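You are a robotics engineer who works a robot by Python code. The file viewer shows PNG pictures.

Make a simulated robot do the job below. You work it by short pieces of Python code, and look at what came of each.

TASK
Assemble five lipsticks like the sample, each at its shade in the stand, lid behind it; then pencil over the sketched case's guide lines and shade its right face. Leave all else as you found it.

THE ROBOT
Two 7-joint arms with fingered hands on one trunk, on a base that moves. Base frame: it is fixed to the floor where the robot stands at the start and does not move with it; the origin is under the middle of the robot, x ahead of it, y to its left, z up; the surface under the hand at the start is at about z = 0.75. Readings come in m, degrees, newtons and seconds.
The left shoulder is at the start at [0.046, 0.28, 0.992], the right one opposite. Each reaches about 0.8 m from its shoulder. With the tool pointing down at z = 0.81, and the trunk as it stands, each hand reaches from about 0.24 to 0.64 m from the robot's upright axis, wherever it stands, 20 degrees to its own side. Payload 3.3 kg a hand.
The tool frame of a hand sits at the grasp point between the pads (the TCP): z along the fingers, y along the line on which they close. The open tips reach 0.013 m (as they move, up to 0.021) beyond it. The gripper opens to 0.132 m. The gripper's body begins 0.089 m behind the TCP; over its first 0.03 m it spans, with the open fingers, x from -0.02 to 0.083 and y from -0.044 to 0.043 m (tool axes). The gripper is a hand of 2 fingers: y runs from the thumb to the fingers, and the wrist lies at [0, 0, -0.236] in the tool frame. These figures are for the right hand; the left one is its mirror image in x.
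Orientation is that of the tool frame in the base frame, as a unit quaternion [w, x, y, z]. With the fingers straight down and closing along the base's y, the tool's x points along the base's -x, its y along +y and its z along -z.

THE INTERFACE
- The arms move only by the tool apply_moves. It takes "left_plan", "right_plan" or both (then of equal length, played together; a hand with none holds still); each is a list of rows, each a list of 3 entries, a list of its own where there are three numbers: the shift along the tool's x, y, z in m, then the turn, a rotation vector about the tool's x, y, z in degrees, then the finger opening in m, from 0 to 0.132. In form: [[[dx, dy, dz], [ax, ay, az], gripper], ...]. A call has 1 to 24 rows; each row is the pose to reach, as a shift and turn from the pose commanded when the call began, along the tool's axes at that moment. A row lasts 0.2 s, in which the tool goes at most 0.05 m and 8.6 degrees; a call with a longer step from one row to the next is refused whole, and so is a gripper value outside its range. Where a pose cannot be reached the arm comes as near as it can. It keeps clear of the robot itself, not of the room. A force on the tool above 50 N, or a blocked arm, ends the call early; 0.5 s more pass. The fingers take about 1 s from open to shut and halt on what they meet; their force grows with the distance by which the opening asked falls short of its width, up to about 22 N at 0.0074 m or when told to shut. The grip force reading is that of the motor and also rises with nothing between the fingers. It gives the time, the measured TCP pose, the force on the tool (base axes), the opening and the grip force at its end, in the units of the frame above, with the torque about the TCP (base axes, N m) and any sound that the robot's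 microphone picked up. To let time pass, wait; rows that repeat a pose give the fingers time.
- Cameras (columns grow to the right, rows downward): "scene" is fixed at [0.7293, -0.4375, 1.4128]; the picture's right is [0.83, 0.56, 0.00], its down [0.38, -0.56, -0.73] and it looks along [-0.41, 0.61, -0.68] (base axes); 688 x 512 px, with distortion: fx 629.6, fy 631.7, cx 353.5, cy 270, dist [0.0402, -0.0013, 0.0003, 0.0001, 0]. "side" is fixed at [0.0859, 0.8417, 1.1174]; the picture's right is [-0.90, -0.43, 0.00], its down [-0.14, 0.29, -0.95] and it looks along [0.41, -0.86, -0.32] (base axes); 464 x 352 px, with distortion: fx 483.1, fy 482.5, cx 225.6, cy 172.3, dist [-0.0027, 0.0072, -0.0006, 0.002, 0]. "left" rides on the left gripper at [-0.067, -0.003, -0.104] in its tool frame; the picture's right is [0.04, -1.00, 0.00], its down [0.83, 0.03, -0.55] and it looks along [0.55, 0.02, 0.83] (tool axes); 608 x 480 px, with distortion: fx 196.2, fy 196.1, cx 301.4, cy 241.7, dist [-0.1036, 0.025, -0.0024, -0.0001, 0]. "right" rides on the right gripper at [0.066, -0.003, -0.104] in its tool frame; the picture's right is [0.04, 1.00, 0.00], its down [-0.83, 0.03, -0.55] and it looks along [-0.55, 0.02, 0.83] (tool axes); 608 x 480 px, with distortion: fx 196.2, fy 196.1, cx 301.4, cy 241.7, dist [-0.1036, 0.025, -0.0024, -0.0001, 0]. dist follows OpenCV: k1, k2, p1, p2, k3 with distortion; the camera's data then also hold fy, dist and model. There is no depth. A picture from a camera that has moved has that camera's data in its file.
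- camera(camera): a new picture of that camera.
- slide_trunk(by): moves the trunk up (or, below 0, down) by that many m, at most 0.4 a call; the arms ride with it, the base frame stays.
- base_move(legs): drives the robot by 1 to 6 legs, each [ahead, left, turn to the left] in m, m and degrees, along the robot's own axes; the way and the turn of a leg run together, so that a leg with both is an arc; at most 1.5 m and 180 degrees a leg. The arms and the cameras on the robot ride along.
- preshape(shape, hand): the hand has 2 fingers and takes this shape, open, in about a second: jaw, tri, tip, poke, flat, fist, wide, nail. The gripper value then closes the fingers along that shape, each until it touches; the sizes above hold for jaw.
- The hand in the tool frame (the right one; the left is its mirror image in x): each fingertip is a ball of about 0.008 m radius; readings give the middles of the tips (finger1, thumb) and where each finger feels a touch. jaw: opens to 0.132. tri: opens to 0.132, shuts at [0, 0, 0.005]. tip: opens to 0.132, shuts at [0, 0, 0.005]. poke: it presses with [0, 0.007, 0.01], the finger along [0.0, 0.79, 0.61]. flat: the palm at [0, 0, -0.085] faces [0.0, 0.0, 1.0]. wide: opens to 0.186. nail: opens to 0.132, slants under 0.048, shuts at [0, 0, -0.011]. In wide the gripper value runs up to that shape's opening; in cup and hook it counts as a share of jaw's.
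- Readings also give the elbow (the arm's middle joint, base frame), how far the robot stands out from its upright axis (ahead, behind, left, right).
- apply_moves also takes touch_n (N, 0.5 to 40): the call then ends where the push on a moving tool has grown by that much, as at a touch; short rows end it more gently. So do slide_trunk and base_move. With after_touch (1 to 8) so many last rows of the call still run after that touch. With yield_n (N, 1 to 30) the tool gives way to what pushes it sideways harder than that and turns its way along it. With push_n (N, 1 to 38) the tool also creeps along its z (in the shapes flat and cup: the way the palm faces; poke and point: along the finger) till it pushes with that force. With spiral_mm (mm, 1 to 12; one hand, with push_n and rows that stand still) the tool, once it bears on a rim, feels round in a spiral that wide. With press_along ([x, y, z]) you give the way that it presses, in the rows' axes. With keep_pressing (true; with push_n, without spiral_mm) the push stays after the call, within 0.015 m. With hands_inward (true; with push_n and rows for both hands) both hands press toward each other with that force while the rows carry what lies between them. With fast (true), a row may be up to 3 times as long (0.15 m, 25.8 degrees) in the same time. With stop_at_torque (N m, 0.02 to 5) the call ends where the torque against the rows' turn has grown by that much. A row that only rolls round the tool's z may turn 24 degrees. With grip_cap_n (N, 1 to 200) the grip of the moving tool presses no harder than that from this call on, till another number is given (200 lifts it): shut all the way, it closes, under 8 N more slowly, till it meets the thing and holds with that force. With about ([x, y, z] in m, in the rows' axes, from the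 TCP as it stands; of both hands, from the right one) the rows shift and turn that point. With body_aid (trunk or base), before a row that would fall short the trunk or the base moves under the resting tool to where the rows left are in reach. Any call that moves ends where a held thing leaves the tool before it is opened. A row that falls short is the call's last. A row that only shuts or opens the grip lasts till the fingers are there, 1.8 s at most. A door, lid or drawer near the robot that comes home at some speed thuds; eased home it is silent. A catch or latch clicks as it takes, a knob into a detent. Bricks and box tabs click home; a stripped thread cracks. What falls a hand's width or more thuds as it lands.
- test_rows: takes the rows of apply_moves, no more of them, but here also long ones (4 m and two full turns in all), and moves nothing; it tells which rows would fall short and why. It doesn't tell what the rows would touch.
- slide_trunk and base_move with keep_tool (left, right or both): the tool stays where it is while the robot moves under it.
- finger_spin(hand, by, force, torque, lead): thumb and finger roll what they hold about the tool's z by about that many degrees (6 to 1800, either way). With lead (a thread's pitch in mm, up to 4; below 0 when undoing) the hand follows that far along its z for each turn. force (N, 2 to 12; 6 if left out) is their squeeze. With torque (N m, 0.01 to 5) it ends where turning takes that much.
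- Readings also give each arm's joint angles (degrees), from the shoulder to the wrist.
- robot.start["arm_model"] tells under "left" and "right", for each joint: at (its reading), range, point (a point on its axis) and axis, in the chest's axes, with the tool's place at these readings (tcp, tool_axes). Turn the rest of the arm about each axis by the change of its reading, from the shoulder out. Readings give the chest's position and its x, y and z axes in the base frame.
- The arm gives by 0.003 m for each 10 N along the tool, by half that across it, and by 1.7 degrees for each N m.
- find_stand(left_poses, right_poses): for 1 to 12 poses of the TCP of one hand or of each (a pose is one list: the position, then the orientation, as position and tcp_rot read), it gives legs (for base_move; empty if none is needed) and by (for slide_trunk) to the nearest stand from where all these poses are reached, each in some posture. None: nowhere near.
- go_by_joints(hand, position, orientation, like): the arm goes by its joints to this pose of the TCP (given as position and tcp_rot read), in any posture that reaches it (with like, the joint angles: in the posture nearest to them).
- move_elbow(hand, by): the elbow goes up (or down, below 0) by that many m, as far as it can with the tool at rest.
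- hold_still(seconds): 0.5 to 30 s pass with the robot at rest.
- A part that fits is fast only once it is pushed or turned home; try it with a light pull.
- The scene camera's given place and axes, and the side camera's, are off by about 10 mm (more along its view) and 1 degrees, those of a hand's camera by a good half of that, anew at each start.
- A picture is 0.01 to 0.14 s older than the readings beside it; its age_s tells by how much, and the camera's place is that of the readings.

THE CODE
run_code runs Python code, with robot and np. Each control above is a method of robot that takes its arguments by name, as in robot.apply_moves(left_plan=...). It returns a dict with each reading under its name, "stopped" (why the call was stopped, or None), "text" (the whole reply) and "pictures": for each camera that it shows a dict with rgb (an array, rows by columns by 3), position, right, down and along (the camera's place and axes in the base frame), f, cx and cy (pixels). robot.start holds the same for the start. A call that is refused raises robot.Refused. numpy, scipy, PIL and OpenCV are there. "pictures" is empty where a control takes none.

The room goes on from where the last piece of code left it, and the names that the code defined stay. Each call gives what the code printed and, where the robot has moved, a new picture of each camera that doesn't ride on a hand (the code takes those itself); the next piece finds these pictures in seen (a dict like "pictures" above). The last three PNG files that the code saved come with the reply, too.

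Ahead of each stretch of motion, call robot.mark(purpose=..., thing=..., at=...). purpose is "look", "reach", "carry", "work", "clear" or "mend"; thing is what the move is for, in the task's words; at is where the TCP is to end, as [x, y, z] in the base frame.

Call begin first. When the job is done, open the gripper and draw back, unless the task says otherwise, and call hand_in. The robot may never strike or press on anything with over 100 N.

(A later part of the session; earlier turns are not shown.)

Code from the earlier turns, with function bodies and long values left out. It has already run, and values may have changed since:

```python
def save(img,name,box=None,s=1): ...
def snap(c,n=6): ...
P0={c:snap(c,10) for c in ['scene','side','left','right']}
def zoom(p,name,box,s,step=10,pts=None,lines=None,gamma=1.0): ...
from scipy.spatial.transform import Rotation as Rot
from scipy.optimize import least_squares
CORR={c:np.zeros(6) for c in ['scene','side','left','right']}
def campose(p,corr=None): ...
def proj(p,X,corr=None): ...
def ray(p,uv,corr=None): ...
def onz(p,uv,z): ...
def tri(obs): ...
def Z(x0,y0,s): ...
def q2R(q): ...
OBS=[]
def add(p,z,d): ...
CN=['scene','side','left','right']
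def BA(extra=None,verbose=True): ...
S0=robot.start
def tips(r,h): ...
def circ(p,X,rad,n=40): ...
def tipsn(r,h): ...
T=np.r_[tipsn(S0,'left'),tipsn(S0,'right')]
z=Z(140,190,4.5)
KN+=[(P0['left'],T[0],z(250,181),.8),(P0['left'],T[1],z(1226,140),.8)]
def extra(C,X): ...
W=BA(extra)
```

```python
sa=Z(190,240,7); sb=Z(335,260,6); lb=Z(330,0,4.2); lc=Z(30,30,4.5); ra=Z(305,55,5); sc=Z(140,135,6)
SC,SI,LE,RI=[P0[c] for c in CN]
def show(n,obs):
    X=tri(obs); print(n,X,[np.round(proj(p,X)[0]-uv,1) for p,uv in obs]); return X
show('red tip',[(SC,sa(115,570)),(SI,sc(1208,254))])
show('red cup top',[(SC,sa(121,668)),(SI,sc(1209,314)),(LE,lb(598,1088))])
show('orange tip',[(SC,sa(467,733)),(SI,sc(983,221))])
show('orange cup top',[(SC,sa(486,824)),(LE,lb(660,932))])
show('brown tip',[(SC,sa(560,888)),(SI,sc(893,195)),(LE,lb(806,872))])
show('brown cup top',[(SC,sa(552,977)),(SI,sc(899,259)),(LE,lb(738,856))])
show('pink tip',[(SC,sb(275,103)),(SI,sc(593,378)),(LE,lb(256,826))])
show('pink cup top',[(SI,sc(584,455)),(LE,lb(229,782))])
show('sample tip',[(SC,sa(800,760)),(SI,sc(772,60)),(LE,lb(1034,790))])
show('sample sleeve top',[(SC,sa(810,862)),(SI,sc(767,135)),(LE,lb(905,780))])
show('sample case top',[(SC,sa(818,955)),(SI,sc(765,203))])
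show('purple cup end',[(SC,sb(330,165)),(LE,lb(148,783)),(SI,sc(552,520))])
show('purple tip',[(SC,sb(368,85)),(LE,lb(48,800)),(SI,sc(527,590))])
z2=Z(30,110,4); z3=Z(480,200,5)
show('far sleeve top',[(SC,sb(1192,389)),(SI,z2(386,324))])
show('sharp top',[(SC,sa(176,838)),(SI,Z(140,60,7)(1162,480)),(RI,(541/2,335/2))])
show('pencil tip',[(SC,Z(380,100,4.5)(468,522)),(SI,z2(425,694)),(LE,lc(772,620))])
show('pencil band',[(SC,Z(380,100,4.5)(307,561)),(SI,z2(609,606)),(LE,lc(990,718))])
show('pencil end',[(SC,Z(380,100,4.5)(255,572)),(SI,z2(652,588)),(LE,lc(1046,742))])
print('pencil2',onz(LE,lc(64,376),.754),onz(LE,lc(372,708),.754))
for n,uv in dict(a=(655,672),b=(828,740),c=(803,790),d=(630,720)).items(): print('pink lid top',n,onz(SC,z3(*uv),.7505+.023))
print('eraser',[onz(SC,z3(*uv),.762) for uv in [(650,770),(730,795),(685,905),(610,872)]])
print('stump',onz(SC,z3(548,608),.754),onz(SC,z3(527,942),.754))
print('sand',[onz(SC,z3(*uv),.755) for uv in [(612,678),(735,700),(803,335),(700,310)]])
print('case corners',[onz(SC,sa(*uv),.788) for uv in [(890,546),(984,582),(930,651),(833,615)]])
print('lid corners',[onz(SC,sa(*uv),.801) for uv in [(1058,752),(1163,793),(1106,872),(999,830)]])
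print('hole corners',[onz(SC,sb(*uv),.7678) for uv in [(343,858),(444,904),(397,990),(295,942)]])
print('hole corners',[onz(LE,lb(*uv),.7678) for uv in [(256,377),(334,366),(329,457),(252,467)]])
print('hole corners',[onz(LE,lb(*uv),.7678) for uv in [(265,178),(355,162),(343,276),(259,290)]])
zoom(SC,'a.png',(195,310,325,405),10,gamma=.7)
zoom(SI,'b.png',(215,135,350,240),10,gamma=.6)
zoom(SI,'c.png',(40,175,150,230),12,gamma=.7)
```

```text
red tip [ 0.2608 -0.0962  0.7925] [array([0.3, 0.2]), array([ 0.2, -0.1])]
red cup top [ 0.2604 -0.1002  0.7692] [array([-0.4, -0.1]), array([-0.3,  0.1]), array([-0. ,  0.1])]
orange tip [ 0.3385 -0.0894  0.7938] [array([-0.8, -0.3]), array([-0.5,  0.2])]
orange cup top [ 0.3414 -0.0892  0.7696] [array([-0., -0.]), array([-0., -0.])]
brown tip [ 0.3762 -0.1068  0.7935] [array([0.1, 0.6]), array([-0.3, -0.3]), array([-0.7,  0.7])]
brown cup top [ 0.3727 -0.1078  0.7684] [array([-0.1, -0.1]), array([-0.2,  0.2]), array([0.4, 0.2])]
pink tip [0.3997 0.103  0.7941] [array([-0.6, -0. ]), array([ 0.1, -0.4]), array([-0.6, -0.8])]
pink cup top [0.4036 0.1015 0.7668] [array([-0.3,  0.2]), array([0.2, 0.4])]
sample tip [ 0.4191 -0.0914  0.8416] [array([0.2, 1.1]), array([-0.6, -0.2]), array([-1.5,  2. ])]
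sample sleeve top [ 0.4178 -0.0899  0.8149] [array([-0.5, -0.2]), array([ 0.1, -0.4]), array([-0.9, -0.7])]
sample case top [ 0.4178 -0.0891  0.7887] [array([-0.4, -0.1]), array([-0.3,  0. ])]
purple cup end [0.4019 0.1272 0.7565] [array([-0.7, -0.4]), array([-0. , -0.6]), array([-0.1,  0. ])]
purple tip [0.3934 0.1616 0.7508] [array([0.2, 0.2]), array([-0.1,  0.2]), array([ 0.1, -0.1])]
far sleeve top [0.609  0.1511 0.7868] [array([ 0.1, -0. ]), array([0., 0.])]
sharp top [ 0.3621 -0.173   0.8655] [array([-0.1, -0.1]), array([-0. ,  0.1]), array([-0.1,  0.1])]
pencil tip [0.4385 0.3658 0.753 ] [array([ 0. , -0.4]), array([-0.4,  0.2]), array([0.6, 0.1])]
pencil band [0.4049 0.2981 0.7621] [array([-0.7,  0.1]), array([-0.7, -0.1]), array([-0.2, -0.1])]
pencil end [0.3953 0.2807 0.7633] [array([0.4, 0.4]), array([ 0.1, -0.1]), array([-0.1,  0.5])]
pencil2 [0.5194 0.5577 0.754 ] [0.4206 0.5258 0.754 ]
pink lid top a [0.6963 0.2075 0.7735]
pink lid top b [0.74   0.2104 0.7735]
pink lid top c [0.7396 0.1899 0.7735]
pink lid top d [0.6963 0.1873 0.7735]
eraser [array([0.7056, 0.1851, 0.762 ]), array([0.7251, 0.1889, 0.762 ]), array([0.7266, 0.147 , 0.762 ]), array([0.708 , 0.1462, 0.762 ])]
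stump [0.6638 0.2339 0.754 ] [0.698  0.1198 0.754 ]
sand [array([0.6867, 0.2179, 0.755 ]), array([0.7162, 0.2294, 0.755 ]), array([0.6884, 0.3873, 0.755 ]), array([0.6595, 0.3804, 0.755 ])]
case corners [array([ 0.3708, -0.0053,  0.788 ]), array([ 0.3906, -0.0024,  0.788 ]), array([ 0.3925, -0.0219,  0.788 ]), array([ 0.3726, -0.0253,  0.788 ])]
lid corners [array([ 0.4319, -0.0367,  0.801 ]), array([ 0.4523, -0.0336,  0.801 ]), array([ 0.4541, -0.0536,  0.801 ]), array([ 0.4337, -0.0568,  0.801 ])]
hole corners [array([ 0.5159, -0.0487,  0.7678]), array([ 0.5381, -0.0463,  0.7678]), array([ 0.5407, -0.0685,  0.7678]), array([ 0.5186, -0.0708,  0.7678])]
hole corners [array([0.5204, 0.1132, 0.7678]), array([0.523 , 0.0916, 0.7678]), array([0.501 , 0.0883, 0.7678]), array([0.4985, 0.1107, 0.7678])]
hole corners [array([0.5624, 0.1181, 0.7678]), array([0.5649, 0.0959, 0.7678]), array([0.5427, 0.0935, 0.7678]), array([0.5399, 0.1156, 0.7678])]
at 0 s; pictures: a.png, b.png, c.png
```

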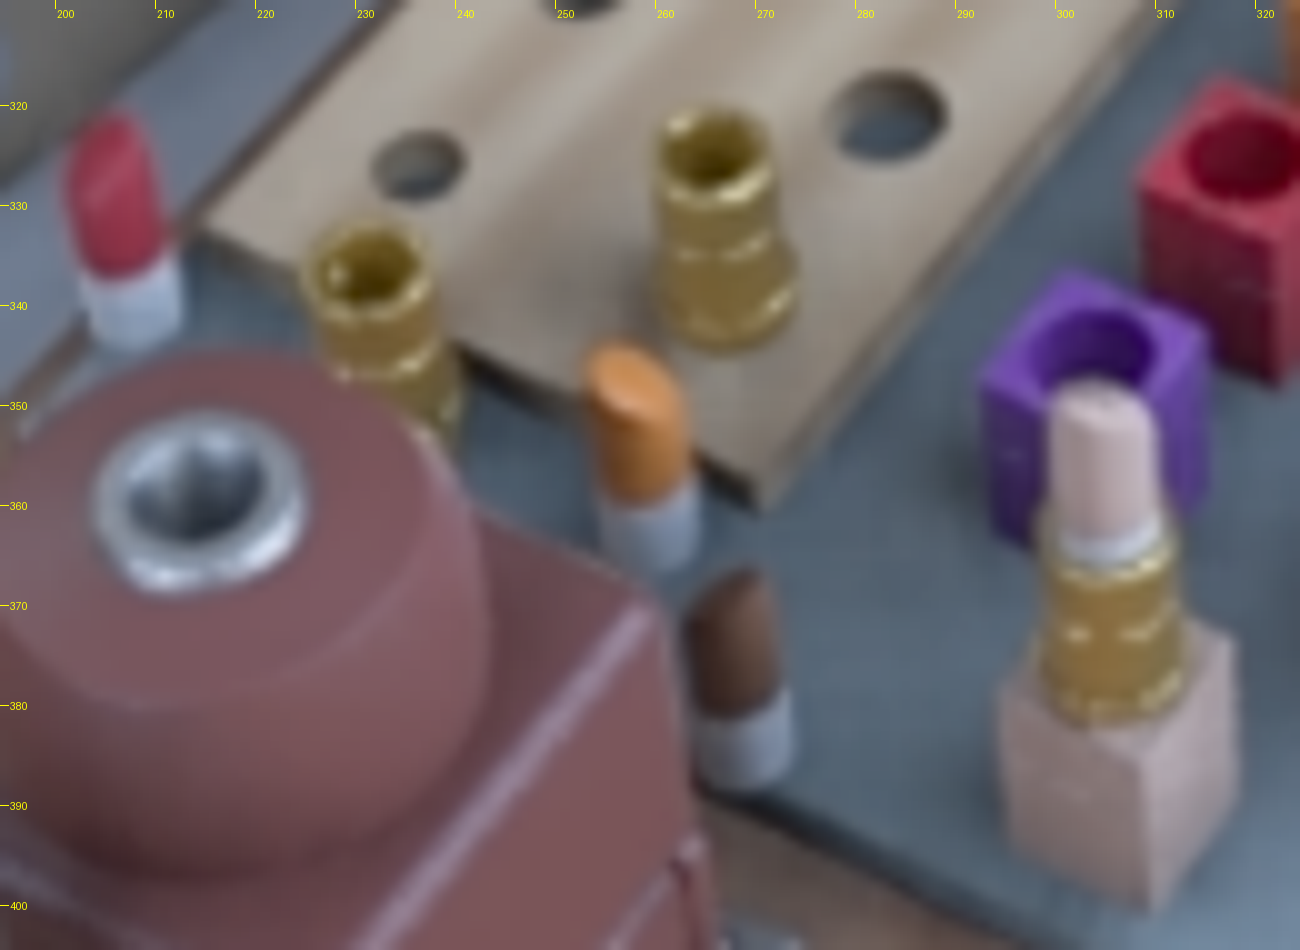

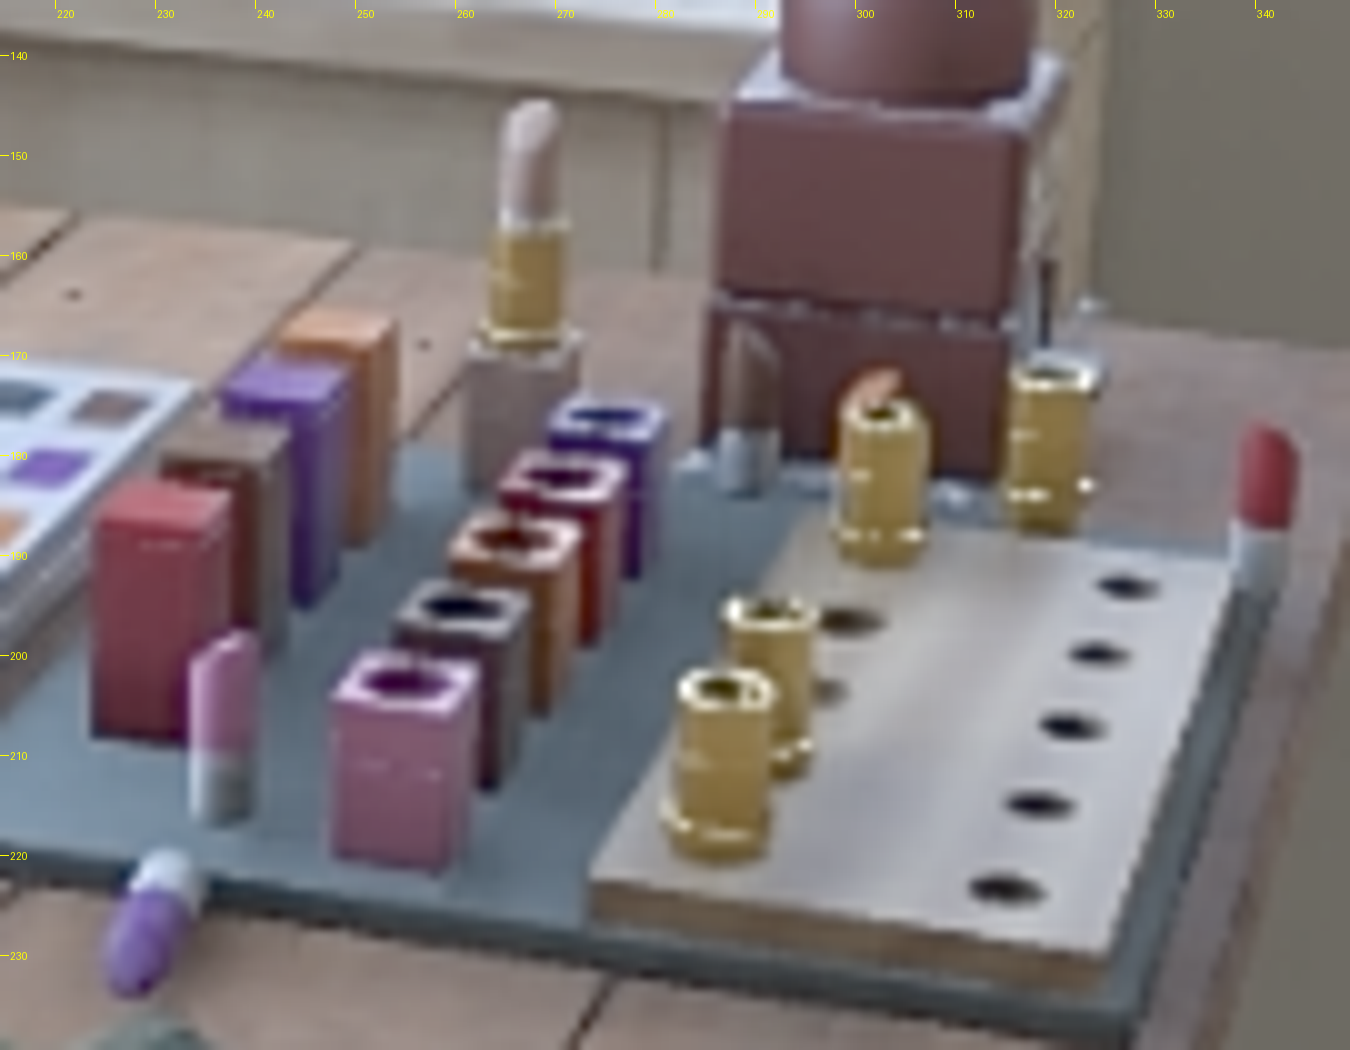

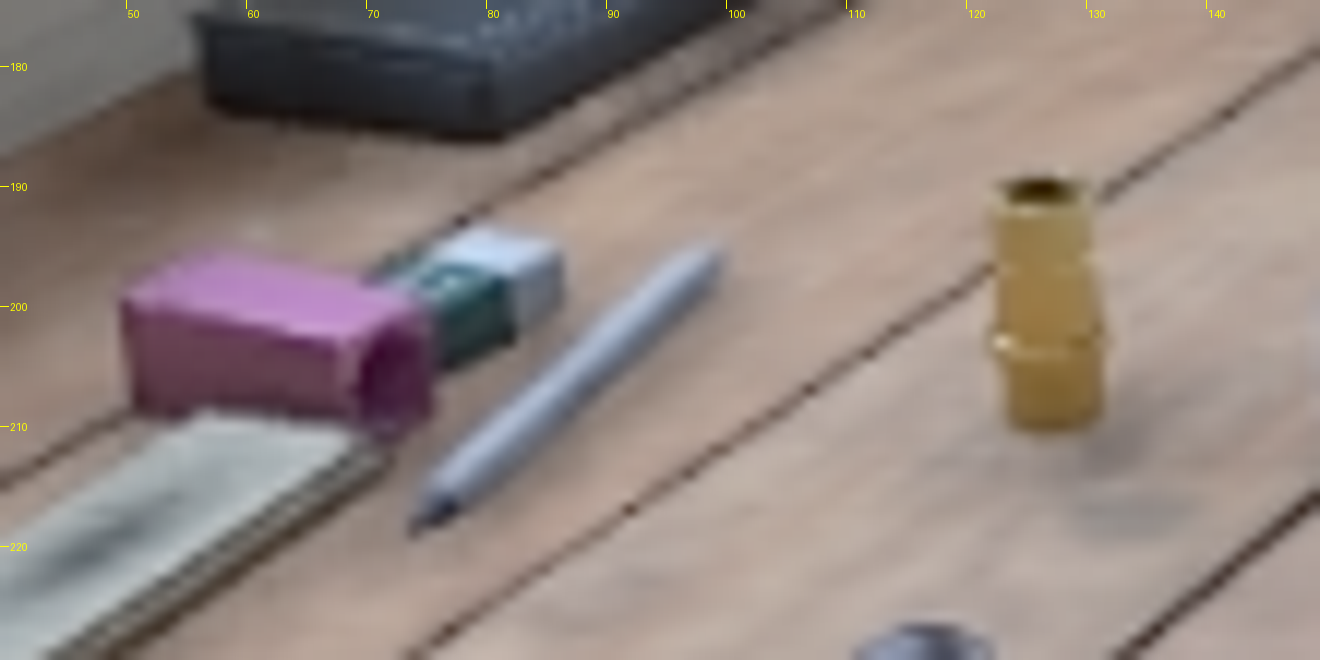

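```python
def Rz(a): return Rot.from_euler('z',a,degrees=True).as_matrix()
def Ry(a): return Rot.from_euler('y',a,degrees=True).as_matrix()
def Rx(a): return Rot.from_euler('x',a,degrees=True).as_matrix()
RD=np.diag([-1.,1,-1])
def R2q(R):
    q=Rot.from_matrix(R).as_quat(); return [float(q[3]),float(q[0]),float(q[1]),float(q[2])]
ST=dict(robot.start)
def pose(h): return np.array(ST[h+'_position']),q2R(ST[h+'_tcp_rot'])
def row(h,p,R,g,base=None):
    p0,R0=base if base is not None else pose(h)
    return [[float(v) for v in R0.T@(np.array(p)-p0)],[float(v) for v in np.degrees(Rot.from_matrix(R0.T@R).as_rotvec())],float(g)]
def test(h,poses):
    r=robot.test_rows(**{h+'_plan':[row(h,p,R,.05) for p,R in poses]}); return r['text']
def fs(h,poses):
    return robot.find_stand(**{h+'_poses':[[float(v) for v in p]+R2q(R) for p,R in poses]})['text']
for tilt in [-45,-30,-20,-10,0,10,20,30]:
    R=Ry(tilt)@RD
    print(tilt,R[:,2],'|',test('left',[([.733,.198,.765],R)]),'|',fs('left',[([.733,.198,.765],R)]))
```

```text
-45 [ 0.7071  0.     -0.7071] | every row is in reach
left fingertips at the last pose, as now bent (base frame): [[0.736, 0.272, 0.763], [0.736, 0.123, 0.763]] | legs: [[0.0, 0.0, -15.0]]
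by: -0.1
-30 [ 0.5    0.    -0.866] | left hand would fall short: row 1 (row 1: joint 3 at its end (1 is at the shoulder); short by 0.056 m and 4.0 degrees; the last pose is in reach with the trunk moved by -0.1 m; with body_aid the robot looks for a place from which the rows are in reach)
left fingertips at the last pose, as now bent (base frame): [[0.735, 0.272, 0.763], [0.735, 0.123, 0.762]] | legs: [[0.0, 0.0, -30.0]]
by: 0.0
-20 [ 0.342   0.     -0.9397] | left hand would fall short: row 1 (row 1: joint 3 at its end (1 is at the shoulder); short by 0.149 m and 9.0 degrees; no clear posture reaches the last pose from here; it does with the base 0.1 m ahead and 0.0 to the left; it does with the tool turned by [0.0, -30.0, 0.0] degrees about the base axes; with body_aid the robot looks for a place from which the rows are in reach)
left fingertips at the last pose, as now bent (base frame): [[0.734, 0.272, 0.762], [0.734, 0.123, 0.762]] | legs: [[0.075, 0.075, 0.0], [0.0, 0.0, -30.0]]
by: 0.0
-10 [ 0.1736  0.     -0.9848] | left hand would fall short: row 1 (row 1: joint 3 at its end (1 is at the shoulder); short by 0.21 m and 6.0 degrees; no clear posture reaches the last pose from here; it does with the base 0.2 m ahead and 0.0 to the left; with body_aid the robot looks for a place from which the rows are in reach)
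left fingertips at the last pose, as now bent (base frame): [[0.733, 0.272, 0.762], [0.733, 0.123, 0.762]] | legs: [[0.075, 0.075, 0.0], [0.0, 0.0, -30.0]]
by: 0.0
0 [ 0.  0. -1.] | left hand would fall short: row 1 (row 1: joint 3 at its end (1 is at the shoulder); short by 0.247 m and 0.0 degrees; no clear posture reaches the last pose from here; it does with the base 0.2 m ahead and 0.0 to the left; with body_aid the robot looks for a place from which the rows are in reach)
left fingertips at the last pose, as now bent (base frame): [[0.732, 0.272, 0.762], [0.733, 0.123, 0.762]] | legs: [[0.075, 0.075, 0.0], [0.0, 0.0, -60.0]]
by: 0.1
10 [-0.1736  0.     -0.9848] | left hand would fall short: row 1 (row 1: joint 3, 5 at its end (1 is at the shoulder); short by 0.267 m and 8.0 degrees; no clear posture reaches the last pose from here; it does with the base 0.3 m ahead and 0.0 to the left; with body_aid the robot looks for a place from which the rows are in reach)
left fingertips at the last pose, as now bent (base frame): [[0.731, 0.272, 0.762], [0.732, 0.123, 0.762]] | legs: [[0.075, 0.075, 0.0], [0.0, 0.0, -60.0]]
by: 0.1
20 [-0.342   0.     -0.9397] | left hand would fall short: row 1 (row 1: joint 3, 5 at its end (1 is at the shoulder); short by 0.282 m and 16.0 degrees; no clear posture reaches the last pose from here; it does with the base 0.3 m ahead and 0.0 to the left; with body_aid the robot looks for a place from which the rows are in reach)
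left fingertips at the last pose, as now bent (base frame): [[0.731, 0.272, 0.762], [0.731, 0.123, 0.762]] | legs: [[0.075, 0.15, 0.0], [0.0, 0.0, -60.0]]
by: 0.0
30 [-0.5    0.    -0.866] | left hand would fall short: row 1 (row 1: joint 3, 5 at its end (1 is at the shoulder); short by 0.292 m and 25.0 degrees; no clear posture reaches the last pose from here; it does with the base 0.45 m ahead and 0.0 to the left; with body_aid the robot looks for a place from which the rows are in reach)
left fingertips at the last pose, as now bent (base frame): [[0.73, 0.272, 0.763], [0.73, 0.123, 0.762]] | legs: [[0.075, 0.15, 0.0], [0.0, 0.0, -60.0]]
by: 0.0
at 0 s; pictures: scene, side
```

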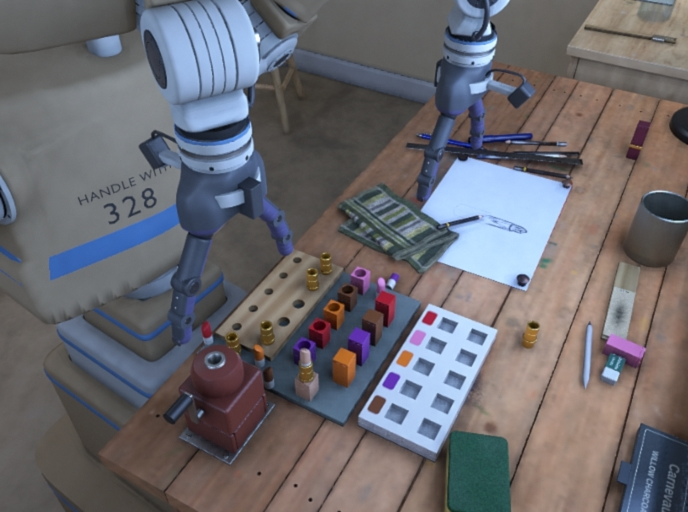

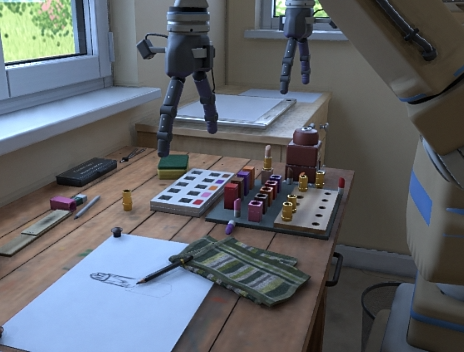

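```python
from scipy.spatial.transform import Slerp
YAW=float(np.degrees(np.arctan2(-(W['Fred']-W['Fbrown']+W['Bred']-W['Bbrown'])[0],(W['Fred']-W['Fbrown']+W['Bred']-W['Bbrown'])[1])))
print('yaw',YAW)
U=Rz(YAW)[:,0]; V=Rz(YAW)[:,1]; ZZ=np.array([0,0,1.])
GR={'left':.132,'right':.132}
def dense(start,wps,blend=.03):
    pts=[start]+list(wps); Pp=np.array([w[0] for w in pts],float); n=len(pts)
    Rs=Slerp(np.arange(n),Rot.from_matrix([w[1] for w in pts])); G=np.array([w[2] for w in pts])
    ts=np.linspace(0,n-1,(n-1)*100+1)
    lin=lambda t:np.array([np.interp(t,np.arange(n),Pp[:,k]) for k in range(3)]).T
    X=lin(ts)
    for i in range(1,n-1):
        b=pts[i][3] if len(pts[i])>3 else blend
        L0=np.linalg.norm(Pp[i]-Pp[i-1]); L1=np.linalg.norm(Pp[i+1]-Pp[i])
        if min(L0,L1)<1e-5 or b<=0: continue
        a0=min(.5,b/L0); a1=min(.5,b/L1)
        A=lin(np.array([i-a0]))[0]; B=lin(np.array([i+a1]))[0]
        m=(ts>=i-a0)&(ts<=i+a1); t=ts[m]; s=np.where(t<i,.5*(t-(i-a0))/a0,.5+.5*(t-i)/a1)[:,None]
        X[m]=(1-s)**2*A+2*s*(1-s)*Pp[i]+s*s*B
    return X,Rs(ts),np.interp(ts,np.arange(n),G)
def sample(X,Rr,G,v=.035,w=7.8,N=None,ease=True):
    d=np.maximum(np.linalg.norm(np.diff(X,axis=0),axis=1)/v,np.degrees((Rr[:-1].inv()*Rr[1:]).magnitude())/w)+1e-9
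    S=np.r_[0,np.cumsum(d)]
    if N is None: N=max(1,int(np.ceil(S[-1]+(1.4 if ease and S[-1]>.5 else 0))))
    wt=np.ones(N)
    if ease and N>=3: wt[0]=.55; wt[-1]=.35
    if ease and N>=5: wt[-2]=.75
    s=np.cumsum(wt)/wt.sum()*S[-1]
    k=np.interp(s,S,np.arange(len(S))); out=[]
    for kk in k:
        i=min(int(kk),len(S)-2); f=kk-i
        out.append((X[i]*(1-f)+X[i+1]*f,(Rr[i]*Rot.from_rotvec(f*(Rr[i].inv()*Rr[i+1]).as_rotvec())).as_matrix(),G[i]*(1-f)+G[i+1]*f))
    return out
def plan(h,wps,v=.035,w=7.8,N=None,blend=.03,ease=True):
    p,R=pose(h); return sample(*dense((p,R,GR[h]),wps,blend),v=v,w=w,N=N,ease=ease)
LOG=[]
def upd(r,hs=()):
    for k,v in r.items():
        if k!='pictures': ST[k]=v
    LOG.append(r['text'])
    for h in hs:
        print(f"[{h}] t={r.get('time')} p={np.array(r[h+'_position'])} F={r[h+'_contact_force']} w={r[h+'_gripper_width']} gf={r[h+'_gripper_force']} j={r[h+'_joint angles']} stop={r['stopped']}")
    for l in r['text'].split('\n'):
        if any(s in l.lower() for s in['sound','heard','click','short','thud','spiral','sank','left the']): print('   >>',l)
    return r
def run(plans,**kw):
    hs=list(plans); n=len(plans[hs[0]]); r=None
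    k=int(np.ceil(n/24)); cuts=np.linspace(0,n,k+1).round().astype(int)
    for a,b in zip(cuts[:-1],cuts[1:]):
        args={h+'_plan':[row(h,*q[:3]) for q in plans[h][a:b]] for h in hs}
        r=upd(robot.apply_moves(**args,**kw),hs)
        for h in hs: GR[h]=plans[h][b-1][2]
        if r['stopped']: break
    return r
def move(h,wps,v=.035,w=7.8,blend=.03,N=None,ease=True,**kw): return run({h:plan(h,wps,v,w,N,blend,ease)},**kw)
def mark(purpose,thing,at): robot.mark(purpose=purpose,thing=thing,at=[float(round(x,4)) for x in at])
RX=Rz(YAW+90)@RD
print(RX)
for k in ['cpurple','cpink','Fred','Fbrown','Bred','Bbrown','s0','sT']:
    p=W[k].copy(); p[2]=.785
    print(k,test('right',[(p+[0,0,.07],RX),(p,RX)]).split('\n')[0],'|',test('right',[(p+[0,0,.07],Rz(YAW-90)@RD),(p,Rz(YAW-90)@RD)]).split('\n')[0])
for k,p in dict(red=[.26,-.1,.783],brown=[.373,-.108,.783]).items():
    p=np.array(p)
    for a in [90,45,0,-45,-90]: print(k,a,test('right',[(p+[0,0,.07],Rz(YAW+a)@RD),(p,Rz(YAW+a)@RD)]).split('\n')[0])
```

```text
yaw 6.257857967544614
[[ 0.109 -0.994  0.   ]
 [-0.994 -0.109  0.   ]
 [ 0.     0.    -1.   ]]
cpurple every row is in reach | every row is in reach
cpink right hand would fall short: row 1, 2 (row 1: the arm would meet the robot's body; short by 0.093 m and 33.0 degrees; no clear posture reaches the last pose from here; it does with the base 0.0 m ahead and 0.1 to the left; it does with the tool turned by [30.0, 3.0, 0.0] degrees about the base axes; with body_aid the robot looks for a place from which the rows are in reach) | right hand would fall short: row 1, 2 (row 1: the arm would meet the robot's body; short by 0.102 m and 32.0 degrees; no clear posture reaches the last pose from here; it does with the base 0.0 m ahead and 0.1 to the left and the trunk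 moved by -0.15; it does with the tool turned by [30.0, 3.0, 0.0] degrees about the base axes; with body_aid the robot looks for a place from which the rows are in reach)
Fred right hand would fall short: row 1, 2 (row 1: the arm would meet the robot's body; short by 0.173 m and 56.0 degrees; no clear posture reaches the last pose from here; it does with the base 0.141 m ahead and 0.141 to the left; it does with the tool turned by [23.0, -19.0, 0.0] degrees about the base axes; with body_aid the robot looks for a place from which the rows are in reach) | right hand would fall short: row 1, 2 (row 1: the arm would meet the robot's body; short by 0.17 m and 48.0 degrees; no clear posture reaches the last pose from here; it does with the base 0.0 m ahead and 0.2 to the left; it does with the tool turned by [23.0, -19.0, 0.0] degrees about the base axes; with body_aid the robot looks for a place from which the rows are in reach)
Fbrown right hand would fall short: row 1, 2 (row 1: the arm would meet the robot's body; short by 0.052 m and 25.0 degrees; the last pose is in reach with the trunk moved by 0.1 m; with body_aid the robot looks for a place from which the rows are in reach) | right hand would fall short: row 1, 2 (row 1: the arm would meet the robot's body; short by 0.054 m and 23.0 degrees; no clear posture reaches the last pose from here; it does with the base 0.1 m ahead and 0.0 to the left; it does with the tool turned by [15.0, 2.0, 0.0] degrees about the base axes; with body_aid the robot looks for a place from which the rows are in reach)
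Bred right hand would fall short: row 1, 2 (row 1: the arm would meet the robot's body; short by 0.204 m and 61.0 degrees; no clear posture reaches the last pose from here; it does with the base 0.141 m ahead and 0.141 to the left; with body_aid the robot looks for a place from which the rows are in reach) | right hand would fall short: row 1, 2 (row 1: the arm would meet the robot's body; short by 0.195 m and 50.0 degrees; no clear posture reaches the last pose from here; it does with the base 0.141 m ahead and 0.141 to the left; with body_aid the robot looks for a place from which the rows are in reach)
Bbrown right hand would fall short: row 1, 2 (row 1: the arm would meet the robot's body; short by 0.102 m and 41.0 degrees; no clear posture reaches the last pose from here; it does with the base 0.1 m ahead and 0.0 to the left; it does with the tool turned by [12.0, -9.0, 0.0] degrees about the base axes; with body_aid the robot looks for a place from which the rows are in reach) | right hand would fall short: row 1, 2 (row 1: joint 3 at its end (1 is at the shoulder); short by 0.102 m and 36.0 degrees; no clear posture reaches the last pose from here; it does with the base 0.1 m ahead and 0.0 to the left; it does with the tool turned by [12.0, -9.0, 0.0] degrees about the base axes; with body_aid the robot looks for a place from which the rows are in reach)
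s0 right hand would fall short: row 1, 2 (row 1: the arm would meet the robot's body; short by 0.063 m and 22.0 degrees; no clear posture reaches the last pose from here; it does with the base 0.0 m ahead and 0.1 to the left; it does with the tool turned by [15.0, 2.0, 0.0] degrees about the base axes; with body_aid the robot looks for a place from which the rows are in reach) | right hand would fall short: row 1, 2 (row 1: the arm would meet the robot's body; short by 0.063 m and 20.0 degrees; no clear posture reaches the last pose from here; it does with the base 0.0 m ahead and 0.1 to the left and the trunk moved by 0.3; it does with the tool turned by [19.0, 23.0, 0.0] degrees about the base axes; with body_aid the robot looks for a place from which the rows are in reach)
sT every row is in reach | right hand would fall short: row 1, 2 (row 1: joint 5, 7 at its end (1 is at the shoulder); short by 0.022 m and 12.0 degrees; another posture of the arm reaches the last pose; with body_aid the robot looks for a place from which the rows are in reach)
red 90 every row is in reach
red 45 every row is in reach
red 0 every row is in reach
red -45 every row is in reach
red -90 right hand would fall short: row 1, 2 (row 1: joint 5, 7 at its end (1 is at the shoulder); short by 0.041 m and 20.0 degrees; another posture of the arm reaches the last pose; with body_aid the robot looks for a place from which the rows are in reach)
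brown 90 every row is in reach
brown 45 every row is in reach
brown 0 every row is in reach
brown -45 every row is in reach
brown -90 right hand would fall short: row 2 (row 2: joint 5, 7 at its end (1 is at the shoulder); short by 0.048 m and 0.0 degrees; another posture of the arm reaches the last pose; with body_aid the robot looks for a place from which the rows are in reach)
at 0 s; pictures: scene, side
```

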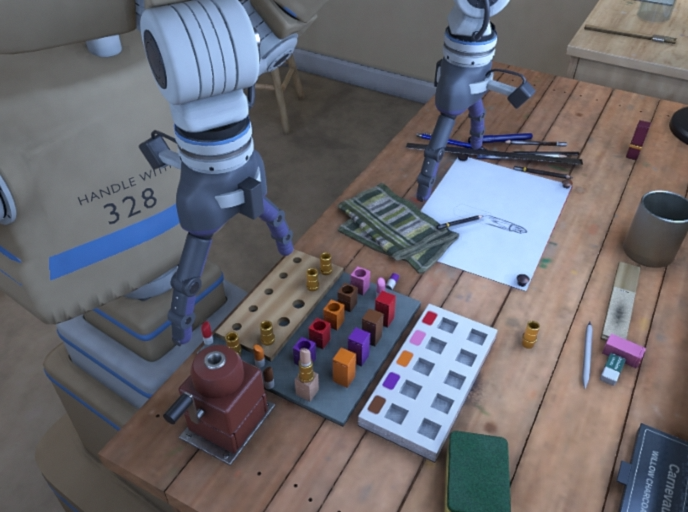

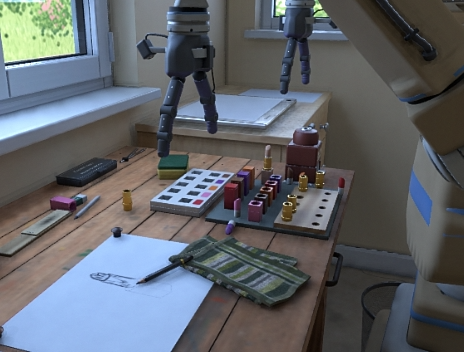

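```python
import time
t0=time.time()
def ok(h,poses):
    return 'every row is in reach' in test(h,poses)
ys=np.arange(-.45,.11,.05)
print('     ',' '.join(f'{y:5.2f}' for y in ys))
for x in [.26,.32,.38,.44,.50,.54,.57,.61,.64]:
    print(x,' '.join(f"{'  ok ' if ok('right',[([x,y,.87],RX),([x,y,.783],RX)]) else '  -  '}" for y in ys))
print(time.time()-t0)
tg=[(W[k][0],W[k][1],z) for k,z in [('cpurple',.785),('cpink',.785),('Fred',.785),('Fbrown',.785),('Bred',.795),('Bbrown',.795),('s0',.79),('Bred',.87),('Fred',.88)]]+[(.26,-.1,.783)]
print(fs('right',[(p,RX) for p in tg]))
print(fs('left',[(p,RX) for p in tg]))
print(fs('left',[(p,Rz(YAW-90)@RD) for p in tg]))
```

```text
-0.45 -0.40 -0.35 -0.30 -0.25 -0.20 -0.15 -0.10 -0.05 -0.00  0.05  0.10
0.26   -     -     -     -     -     -     ok    ok    ok    ok    -     -  
0.32   -     ok    ok    ok    ok    ok    ok    ok    ok    ok    -     -  
0.38   ok    ok    ok    ok    ok    ok    ok    ok    ok    -     -     -  
0.44   ok    ok    ok    ok    ok    ok    ok    ok    ok    -     -     -  
0.5   -     ok    ok    ok    ok    ok    ok    ok    -     -     -     -  
0.54   -     -     -     -     -     -     -     -     -     -     -     -  
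0.57   -     -     -     -     -     -     -     -     -     -     -     -  
0.61   -     -     -     -     -     -     -     -     -     -     -     -  
0.64   -     -     -     -     -     -     -     -     -     -     -     -  
51.709243059158325
legs: [[0.0, 0.0, 60.0]]
by: 0.3
legs: [[0.0, -0.075, 0.0], [0.0, 0.0, -30.0]]
by: 0.2
legs: [[0.0, -0.075, 0.0], [0.0, 0.0, -30.0]]
by: 0.2
at 0 s; pictures: scene, side
```

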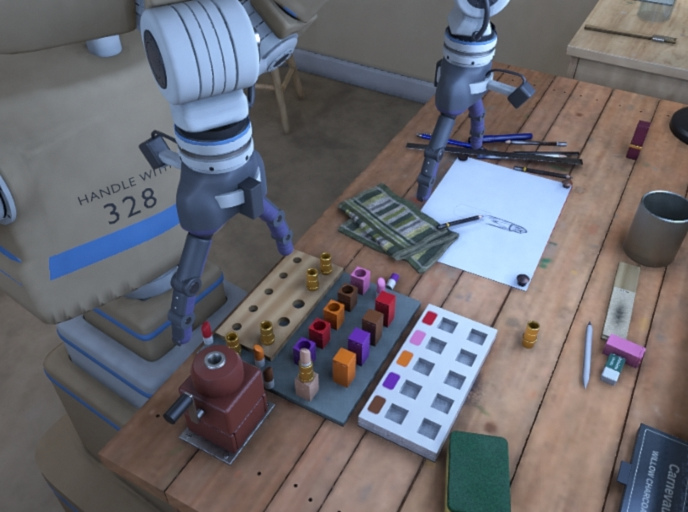

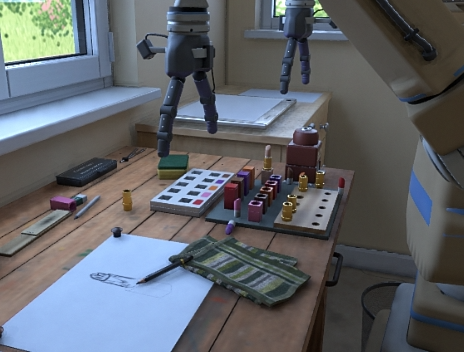

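```python
AM=robot.start['arm_model']
def rodr(a,t):
    K=np.array([[0,-a[2],a[1]],[a[2],0,-a[0]],[-a[1],a[0],0]]); return np.eye(3)+np.sin(t)*K+(1-np.cos(t))*K@K
MM={h:dict(at=np.array(AM[h]['at']),rg=np.array(AM[h]['range']),pt=np.array(AM[h]['point']),ax=np.array([np.array(a)/np.linalg.norm(a) for a in AM[h]['axis']]),tcp=np.array(AM[h]['tcp']),R=np.array(AM[h]['tool_axes']).T) for h in AM}
def fk(h,q):
    m=MM[h]; R=np.eye(3); t=np.zeros(3); pts=[]; axs=[]
    for i in range(7):
        pts.append(R@m['pt'][i]+t); axs.append(R@m['ax'][i])
        Ri=rodr(m['ax'][i],np.radians(q[i]-m['at'][i])); t=R@(m['pt'][i]-Ri@m['pt'][i])+t; R=R@Ri
    return R@m['tcp']+t,R@m['R'],np.array(pts),np.array(axs)
def chest(): return np.array(ST['chest position']),np.array(ST['chest axes']).T
def ik(h,p,R,q0,ch=None,it=60):
    cp,cR=ch if ch is not None else chest(); p=cR.T@(np.array(p)-cp); R=cR.T@R; q=np.array(q0,float); rg=MM[h]['rg']
    for i in range(it):
        pp,RR,pts,axs=fk(h,q); e=np.r_[p-pp,.2*Rot.from_matrix(R@RR.T).as_rotvec()]
        if np.linalg.norm(e)<3e-4: break
        J=np.r_[np.cross(axs,pp-pts).T,.2*axs.T]
        for _ in range(3):
            dq=np.degrees(J.T@np.linalg.solve(J@J.T+2e-4*np.eye(6),e))
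            bad=((q<=rg[:,0]+1e-6)&(dq<0))|((q>=rg[:,1]-1e-6)&(dq>0))
            if not bad.any(): break
            J[:,bad]=0
        dq*=min(1,20/max(1e-9,np.abs(dq).max())); q=np.clip(q+dq,rg[:,0],rg[:,1])
    return q,np.linalg.norm(e),cR@pts[3]+cp
rng=np.random.default_rng(0)
def iks(h,p,R,ch=None,n=25):
    out=[]; rg=MM[h]['rg']
    for i in range(n):
        q,e,el=ik(h,p,R,rng.uniform(rg[:,0],rg[:,1]),ch)
        if e<1e-3: out.append((q,el))
    return out
m=MM['right']; print(np.linalg.norm(m['pt'][3]-m['pt'][1]),np.linalg.norm(m['pt'][5]-m['pt'][3]),np.linalg.norm(m['tcp']-m['pt'][5]))
for up,tilt,cx in [(0,7.4,.03),(.1,0,0),(.2,0,0),(.3,0,0)]:
    ch=(np.array([cx,0,.992+up]),Ry(tilt))
    for p in [(.57,-.2,.79),(.57,-.1,.79),(.28,-.3,.79)]:
        s=iks('right',p,RX,ch); s.sort(key=lambda a:a[0][0])
        print(up,p,len(s))
        for q,el in s[::max(1,len(s)//4)]: print('    ',q.round(0),el.round(2))
```

```text
0.2925138287329336 0.21923346003746783 0.23625592056073427
0 (0.57, -0.2, 0.79) 6
     [  89.  -11.  -23.   23.   57. -115.  133.] [ 0.33 -0.21  0.98]
     [  89.  -11.  -23.   23.   57. -115.  133.] [ 0.33 -0.21  0.98]
     [  89.  -11.  -23.   23.   57. -115.  133.] [ 0.33 -0.21  0.98]
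     [  89.  -11.  -23.   23.   57. -115.  133.] [ 0.33 -0.21  0.98]
     [  89.   -6.   20.   23.  -57. -115. -128.] [ 0.34 -0.26  0.98]
     [  89.   -6.   20.   22.  -57. -115. -128.] [ 0.34 -0.26  0.98]
0 (0.57, -0.1, 0.79) 5
     [  90.  -21.   -9.   22.   24. -106.  172.] [ 0.32 -0.17  0.98]
     [  90.  -21.   -9.   22.   24. -106.  172.] [ 0.32 -0.17  0.98]
     [  90.  -21.   -9.   22.   24. -106.  172.] [ 0.32 -0.17  0.98]
     [  93.  -22.   -7.   14.   28. -102.  168.] [ 0.32 -0.17  1.  ]
     [  94.  -22.   -7.   13.   28. -102.  168.] [ 0.32 -0.17  1.  ]
0 (0.28, -0.3, 0.79) 5
     [-44. 128.  73. 143. -80.  25.  -7.] [ 0.21 -0.49  1.11]
     [-15. 147.  27. 142. -42.  23.  -9.] [ 0.16 -0.43  1.21]
     [ 144.   50. -118.  143.  -73.   25.   -7.] [ 0.2  -0.49  1.13]
     [ 150.   47. -127.  142.  -66.   24.   -8.] [ 0.19 -0.48  1.15]
     [ 159.   41. -141.  142.  -55.   24.   -8.] [ 0.17 -0.46  1.18]
0.1 (0.57, -0.2, 0.79) 2
     [  77.   -7.   -2.   12.   -7.  -89. -172.] [ 0.3  -0.24  1.06]
     [  77.   -7.   -2.   12.   -7.  -89. -172.] [ 0.3  -0.24  1.06]
0.1 (0.57, -0.1, 0.79) 0
0.1 (0.28, -0.3, 0.79) 9
     [-66. 133.  58. 133. -69.   3. -15.] [ 0.22 -0.48  1.17]
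     [-57. 138.  44. 133. -57.   3. -14.] [ 0.22 -0.46  1.2 ]
     [-49. 147.  29. 133. -43.   4. -13.] [ 0.22 -0.43  1.24]
     [-49. 147.  29. 133. -43.   4. -13.] [ 0.22 -0.43  1.24]
     [ 128.   37. -146.  133.  -49.    4.  -14.] [ 0.22 -0.44  1.23]
0.2 (0.57, -0.2, 0.79) 0
0.2 (0.57, -0.1, 0.79) 0
0.2 (0.28, -0.3, 0.79) 2
     [ 70.  50. -90. 121. -84. -18. -27.] [ 0.21 -0.49  1.12]
     [  87.   48. -113.  122.  -69.  -15.  -25.] [ 0.23 -0.48  1.17]
0.3 (0.57, -0.2, 0.79) 0
0.3 (0.57, -0.1, 0.79) 0
0.3 (0.28, -0.3, 0.79) 17
     [  -3.   -9.   20.  107.  -36. -103. -172.] [ 0.03 -0.24  1.  ]
     [ 36.  43. -60. 100. -84. -38. -52.] [ 0.16 -0.46  1.12]
     [ 49.  46. -81. 102. -73. -31. -47.] [ 0.19 -0.47  1.15]
     [  78.   40. -127.  105.  -48.  -20.  -35.] [ 0.25 -0.45  1.23]
     [  88.   31. -147.  107.  -34.  -16.  -28.] [ 0.27 -0.42  1.26]
at 0 s; pictures: none, as the robot has not moved
```

```python
zoom(SC,'a.png',(0,0,340,512),2.4,step=20,gamma=.7)
zoom(LE,'b.png',(0,230,608,480),2.3,step=20,gamma=.6)
zoom(RI,'c.png',(100,0,608,130),2.8,step=20,gamma=.6)
print('table edge',onz(SC,[(100,457),(300,240),(435,100)],.7505),onz(LE,[(42,300),(300,277),(525,248)],.7505))
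```

```text
table edge [[ 0.2778 -0.2904  0.7505]
 [ 0.2274  0.1394  0.7505]
 [ 0.1781  0.6665  0.7505]] [[ 0.1429  0.9058  0.7505]
 [ 0.2147  0.2322  0.7505]
 [ 0.2655 -0.2289  0.7505]]
at 0 s; pictures: a.png, b.png, c.png
```

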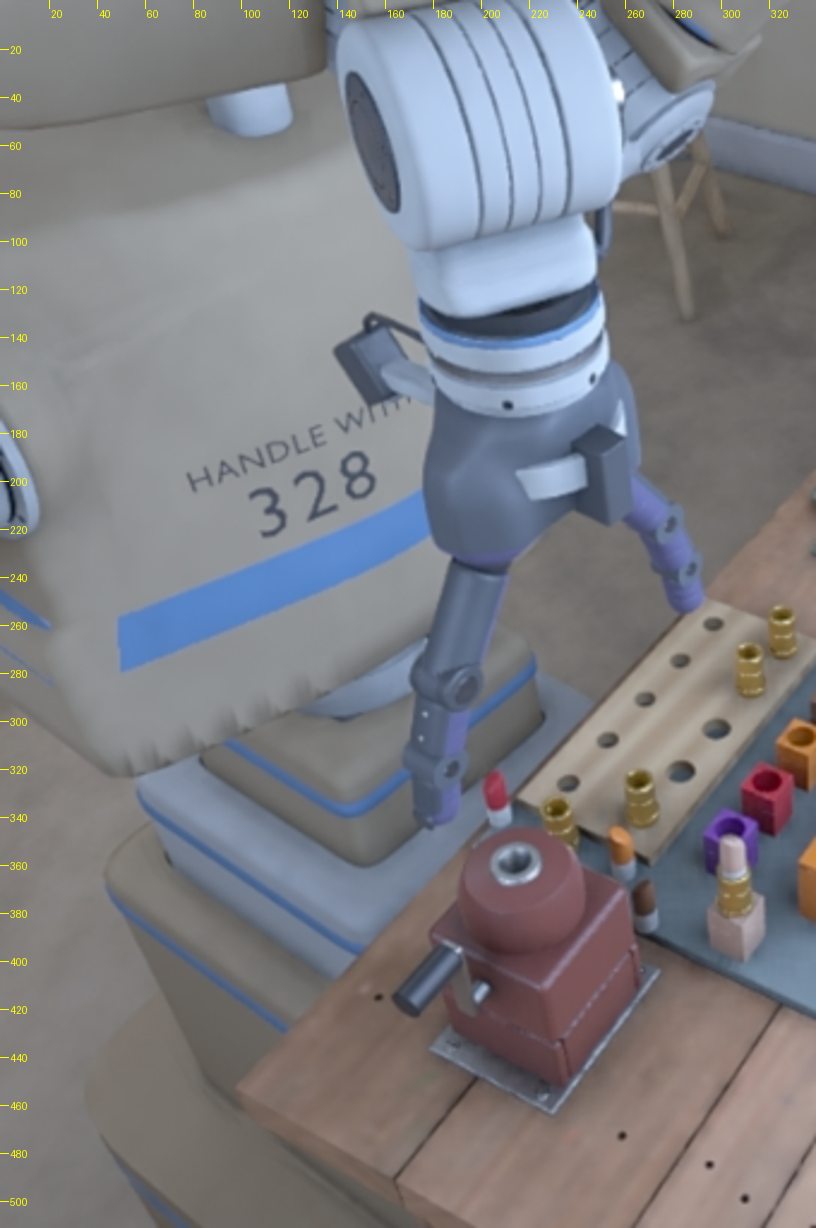

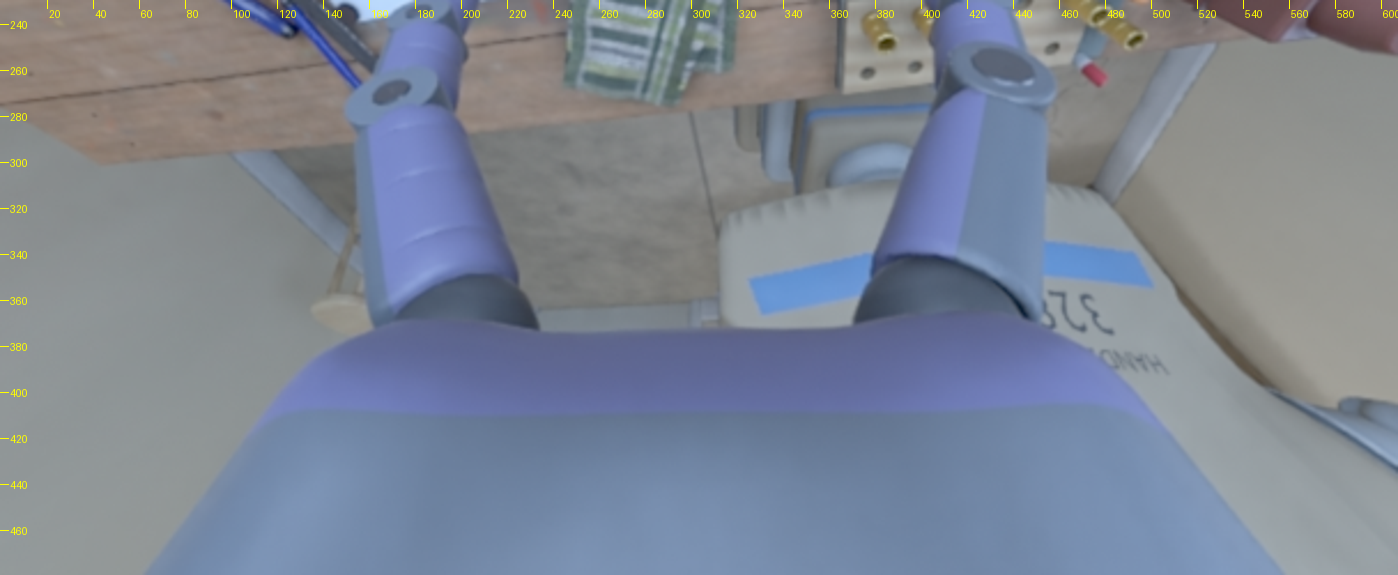

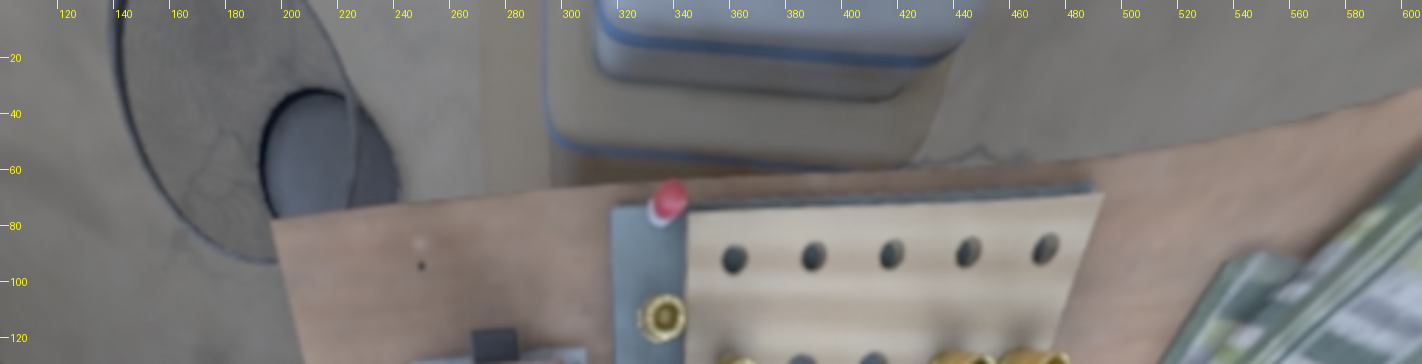

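```python
a=Z(0,0,2.4); b=Z(0,230,2.3); c=Z(100,0,2.8)
show('stripe right end low',[(SC,a(121,671)),(LE,b(1136,254))])
show('stripe right end up',[(SC,a(118,620)),(LE,b(1153,287))])
show('chest low right corner',[(SC,a(120,775)),(LE,b(1075,187))])
show('col2 FR blue',[(SC,a(365,950)),(RI,c(612,38))])
for z in [.3,.4,.45,.5,.55]:
    print(z,'col3 RI',onz(RI,[c(555,140),c(915,165)],z).round(3).tolist(),'col3 SC',onz(SC,[a(108,885),a(285,1027)],z).round(3).tolist())
for z in [.1,.15,.2,.25,.3]:
    print(z,'base RI',onz(RI,[c(480,20),c(485,180)],z).round(3).tolist(),'SC',onz(SC,[a(85,1090),a(155,995),a(180,1225)],z).round(3).tolist())
print('basket bottom',onz(RI,[c(262,165),c(400,190),c(315,90)],0))
for z in [.25,.3,.35]: print('rim',z,onz(RI,[c(115,20),c(200,240),c(270,262),c(355,130),c(305,5)],z).round(3).tolist())
zoom(SI,'a.png',(280,150,464,352),5,gamma=.5)
zoom(RI,'b.png',(0,0,340,400),3,step=20,gamma=.6)
```

```text
stripe right end low [ 0.0865 -0.1844  0.8407] [array([-0.3, -0.7]), array([-0. , -0.5])]
stripe right end up [ 0.0863 -0.1754  0.8703] [array([-0.4, -1. ]), array([-0.1, -0.7])]
chest low right corner [ 0.0623 -0.1974  0.7512] [array([1. , 1.8]), array([0. , 1.1])]
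col2 FR blue [ 0.1279 -0.1213  0.5549] [array([ 4.1, -0.2]), array([-2.1, -3.6])]
0.3 col3 RI [[0.125, -0.159, 0.3], [0.119, 0.245, 0.3]] col3 SC [[-0.298, -0.11, 0.3], [-0.053, -0.119, 0.3]]
0.4 col3 RI [[0.15, -0.157, 0.4], [0.145, 0.195, 0.4]] col3 SC [[-0.205, -0.141, 0.4], [0.018, -0.149, 0.4]]
0.45 col3 RI [[0.162, -0.156, 0.45], [0.158, 0.169, 0.45]] col3 SC [[-0.159, -0.156, 0.45], [0.053, -0.163, 0.45]]
0.5 col3 RI [[0.174, -0.155, 0.5], [0.17, 0.144, 0.5]] col3 SC [[-0.112, -0.171, 0.5], [0.088, -0.178, 0.5]]
0.55 col3 RI [[0.187, -0.154, 0.55], [0.183, 0.119, 0.55]] col3 SC [[-0.066, -0.187, 0.55], [0.123, -0.193, 0.55]]
0.1 base RI [[-0.036, -0.261, 0.1], [0.124, -0.259, 0.1]] SC [[-0.292, -0.21, 0.1], [-0.327, -0.107, 0.1], [-0.11, -0.244, 0.1]]
0.15 base RI [[-0.018, -0.255, 0.15], [0.134, -0.253, 0.15]] SC [[-0.253, -0.219, 0.15], [-0.287, -0.12, 0.15], [-0.078, -0.252, 0.15]]
0.2 base RI [[0.0, -0.249, 0.2], [0.144, -0.247, 0.2]] SC [[-0.214, -0.228, 0.2], [-0.247, -0.133, 0.2], [-0.046, -0.259, 0.2]]
0.25 base RI [[0.018, -0.243, 0.25], [0.153, -0.241, 0.25]] SC [[-0.175, -0.237, 0.25], [-0.207, -0.146, 0.25], [-0.014, -0.267, 0.25]]
0.3 base RI [[0.036, -0.237, 0.3], [0.163, -0.235, 0.3]] SC [[-0.136, -0.246, 0.3], [-0.166, -0.159, 0.3], [0.018, -0.275, 0.3]]
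basket bottom [[ 0.0921 -0.6149  0.    ]
 [ 0.12   -0.4033  0.    ]
 [ 0.0061 -0.5172  0.    ]]
rim 0.25 [[0.039, -0.631, 0.25], [0.218, -0.601, 0.25], [0.241, -0.516, 0.25], [0.111, -0.39, 0.25], [0.016, -0.428, 0.25]]
rim 0.3 [[0.056, -0.602, 0.3], [0.224, -0.573, 0.3], [0.245, -0.493, 0.3], [0.123, -0.375, 0.3], [0.034, -0.411, 0.3]]
rim 0.35 [[0.073, -0.572, 0.35], [0.23, -0.546, 0.35], [0.25, -0.471, 0.35], [0.136, -0.36, 0.35], [0.052, -0.394, 0.35]]
at 0 s; pictures: a.png, b.png
```

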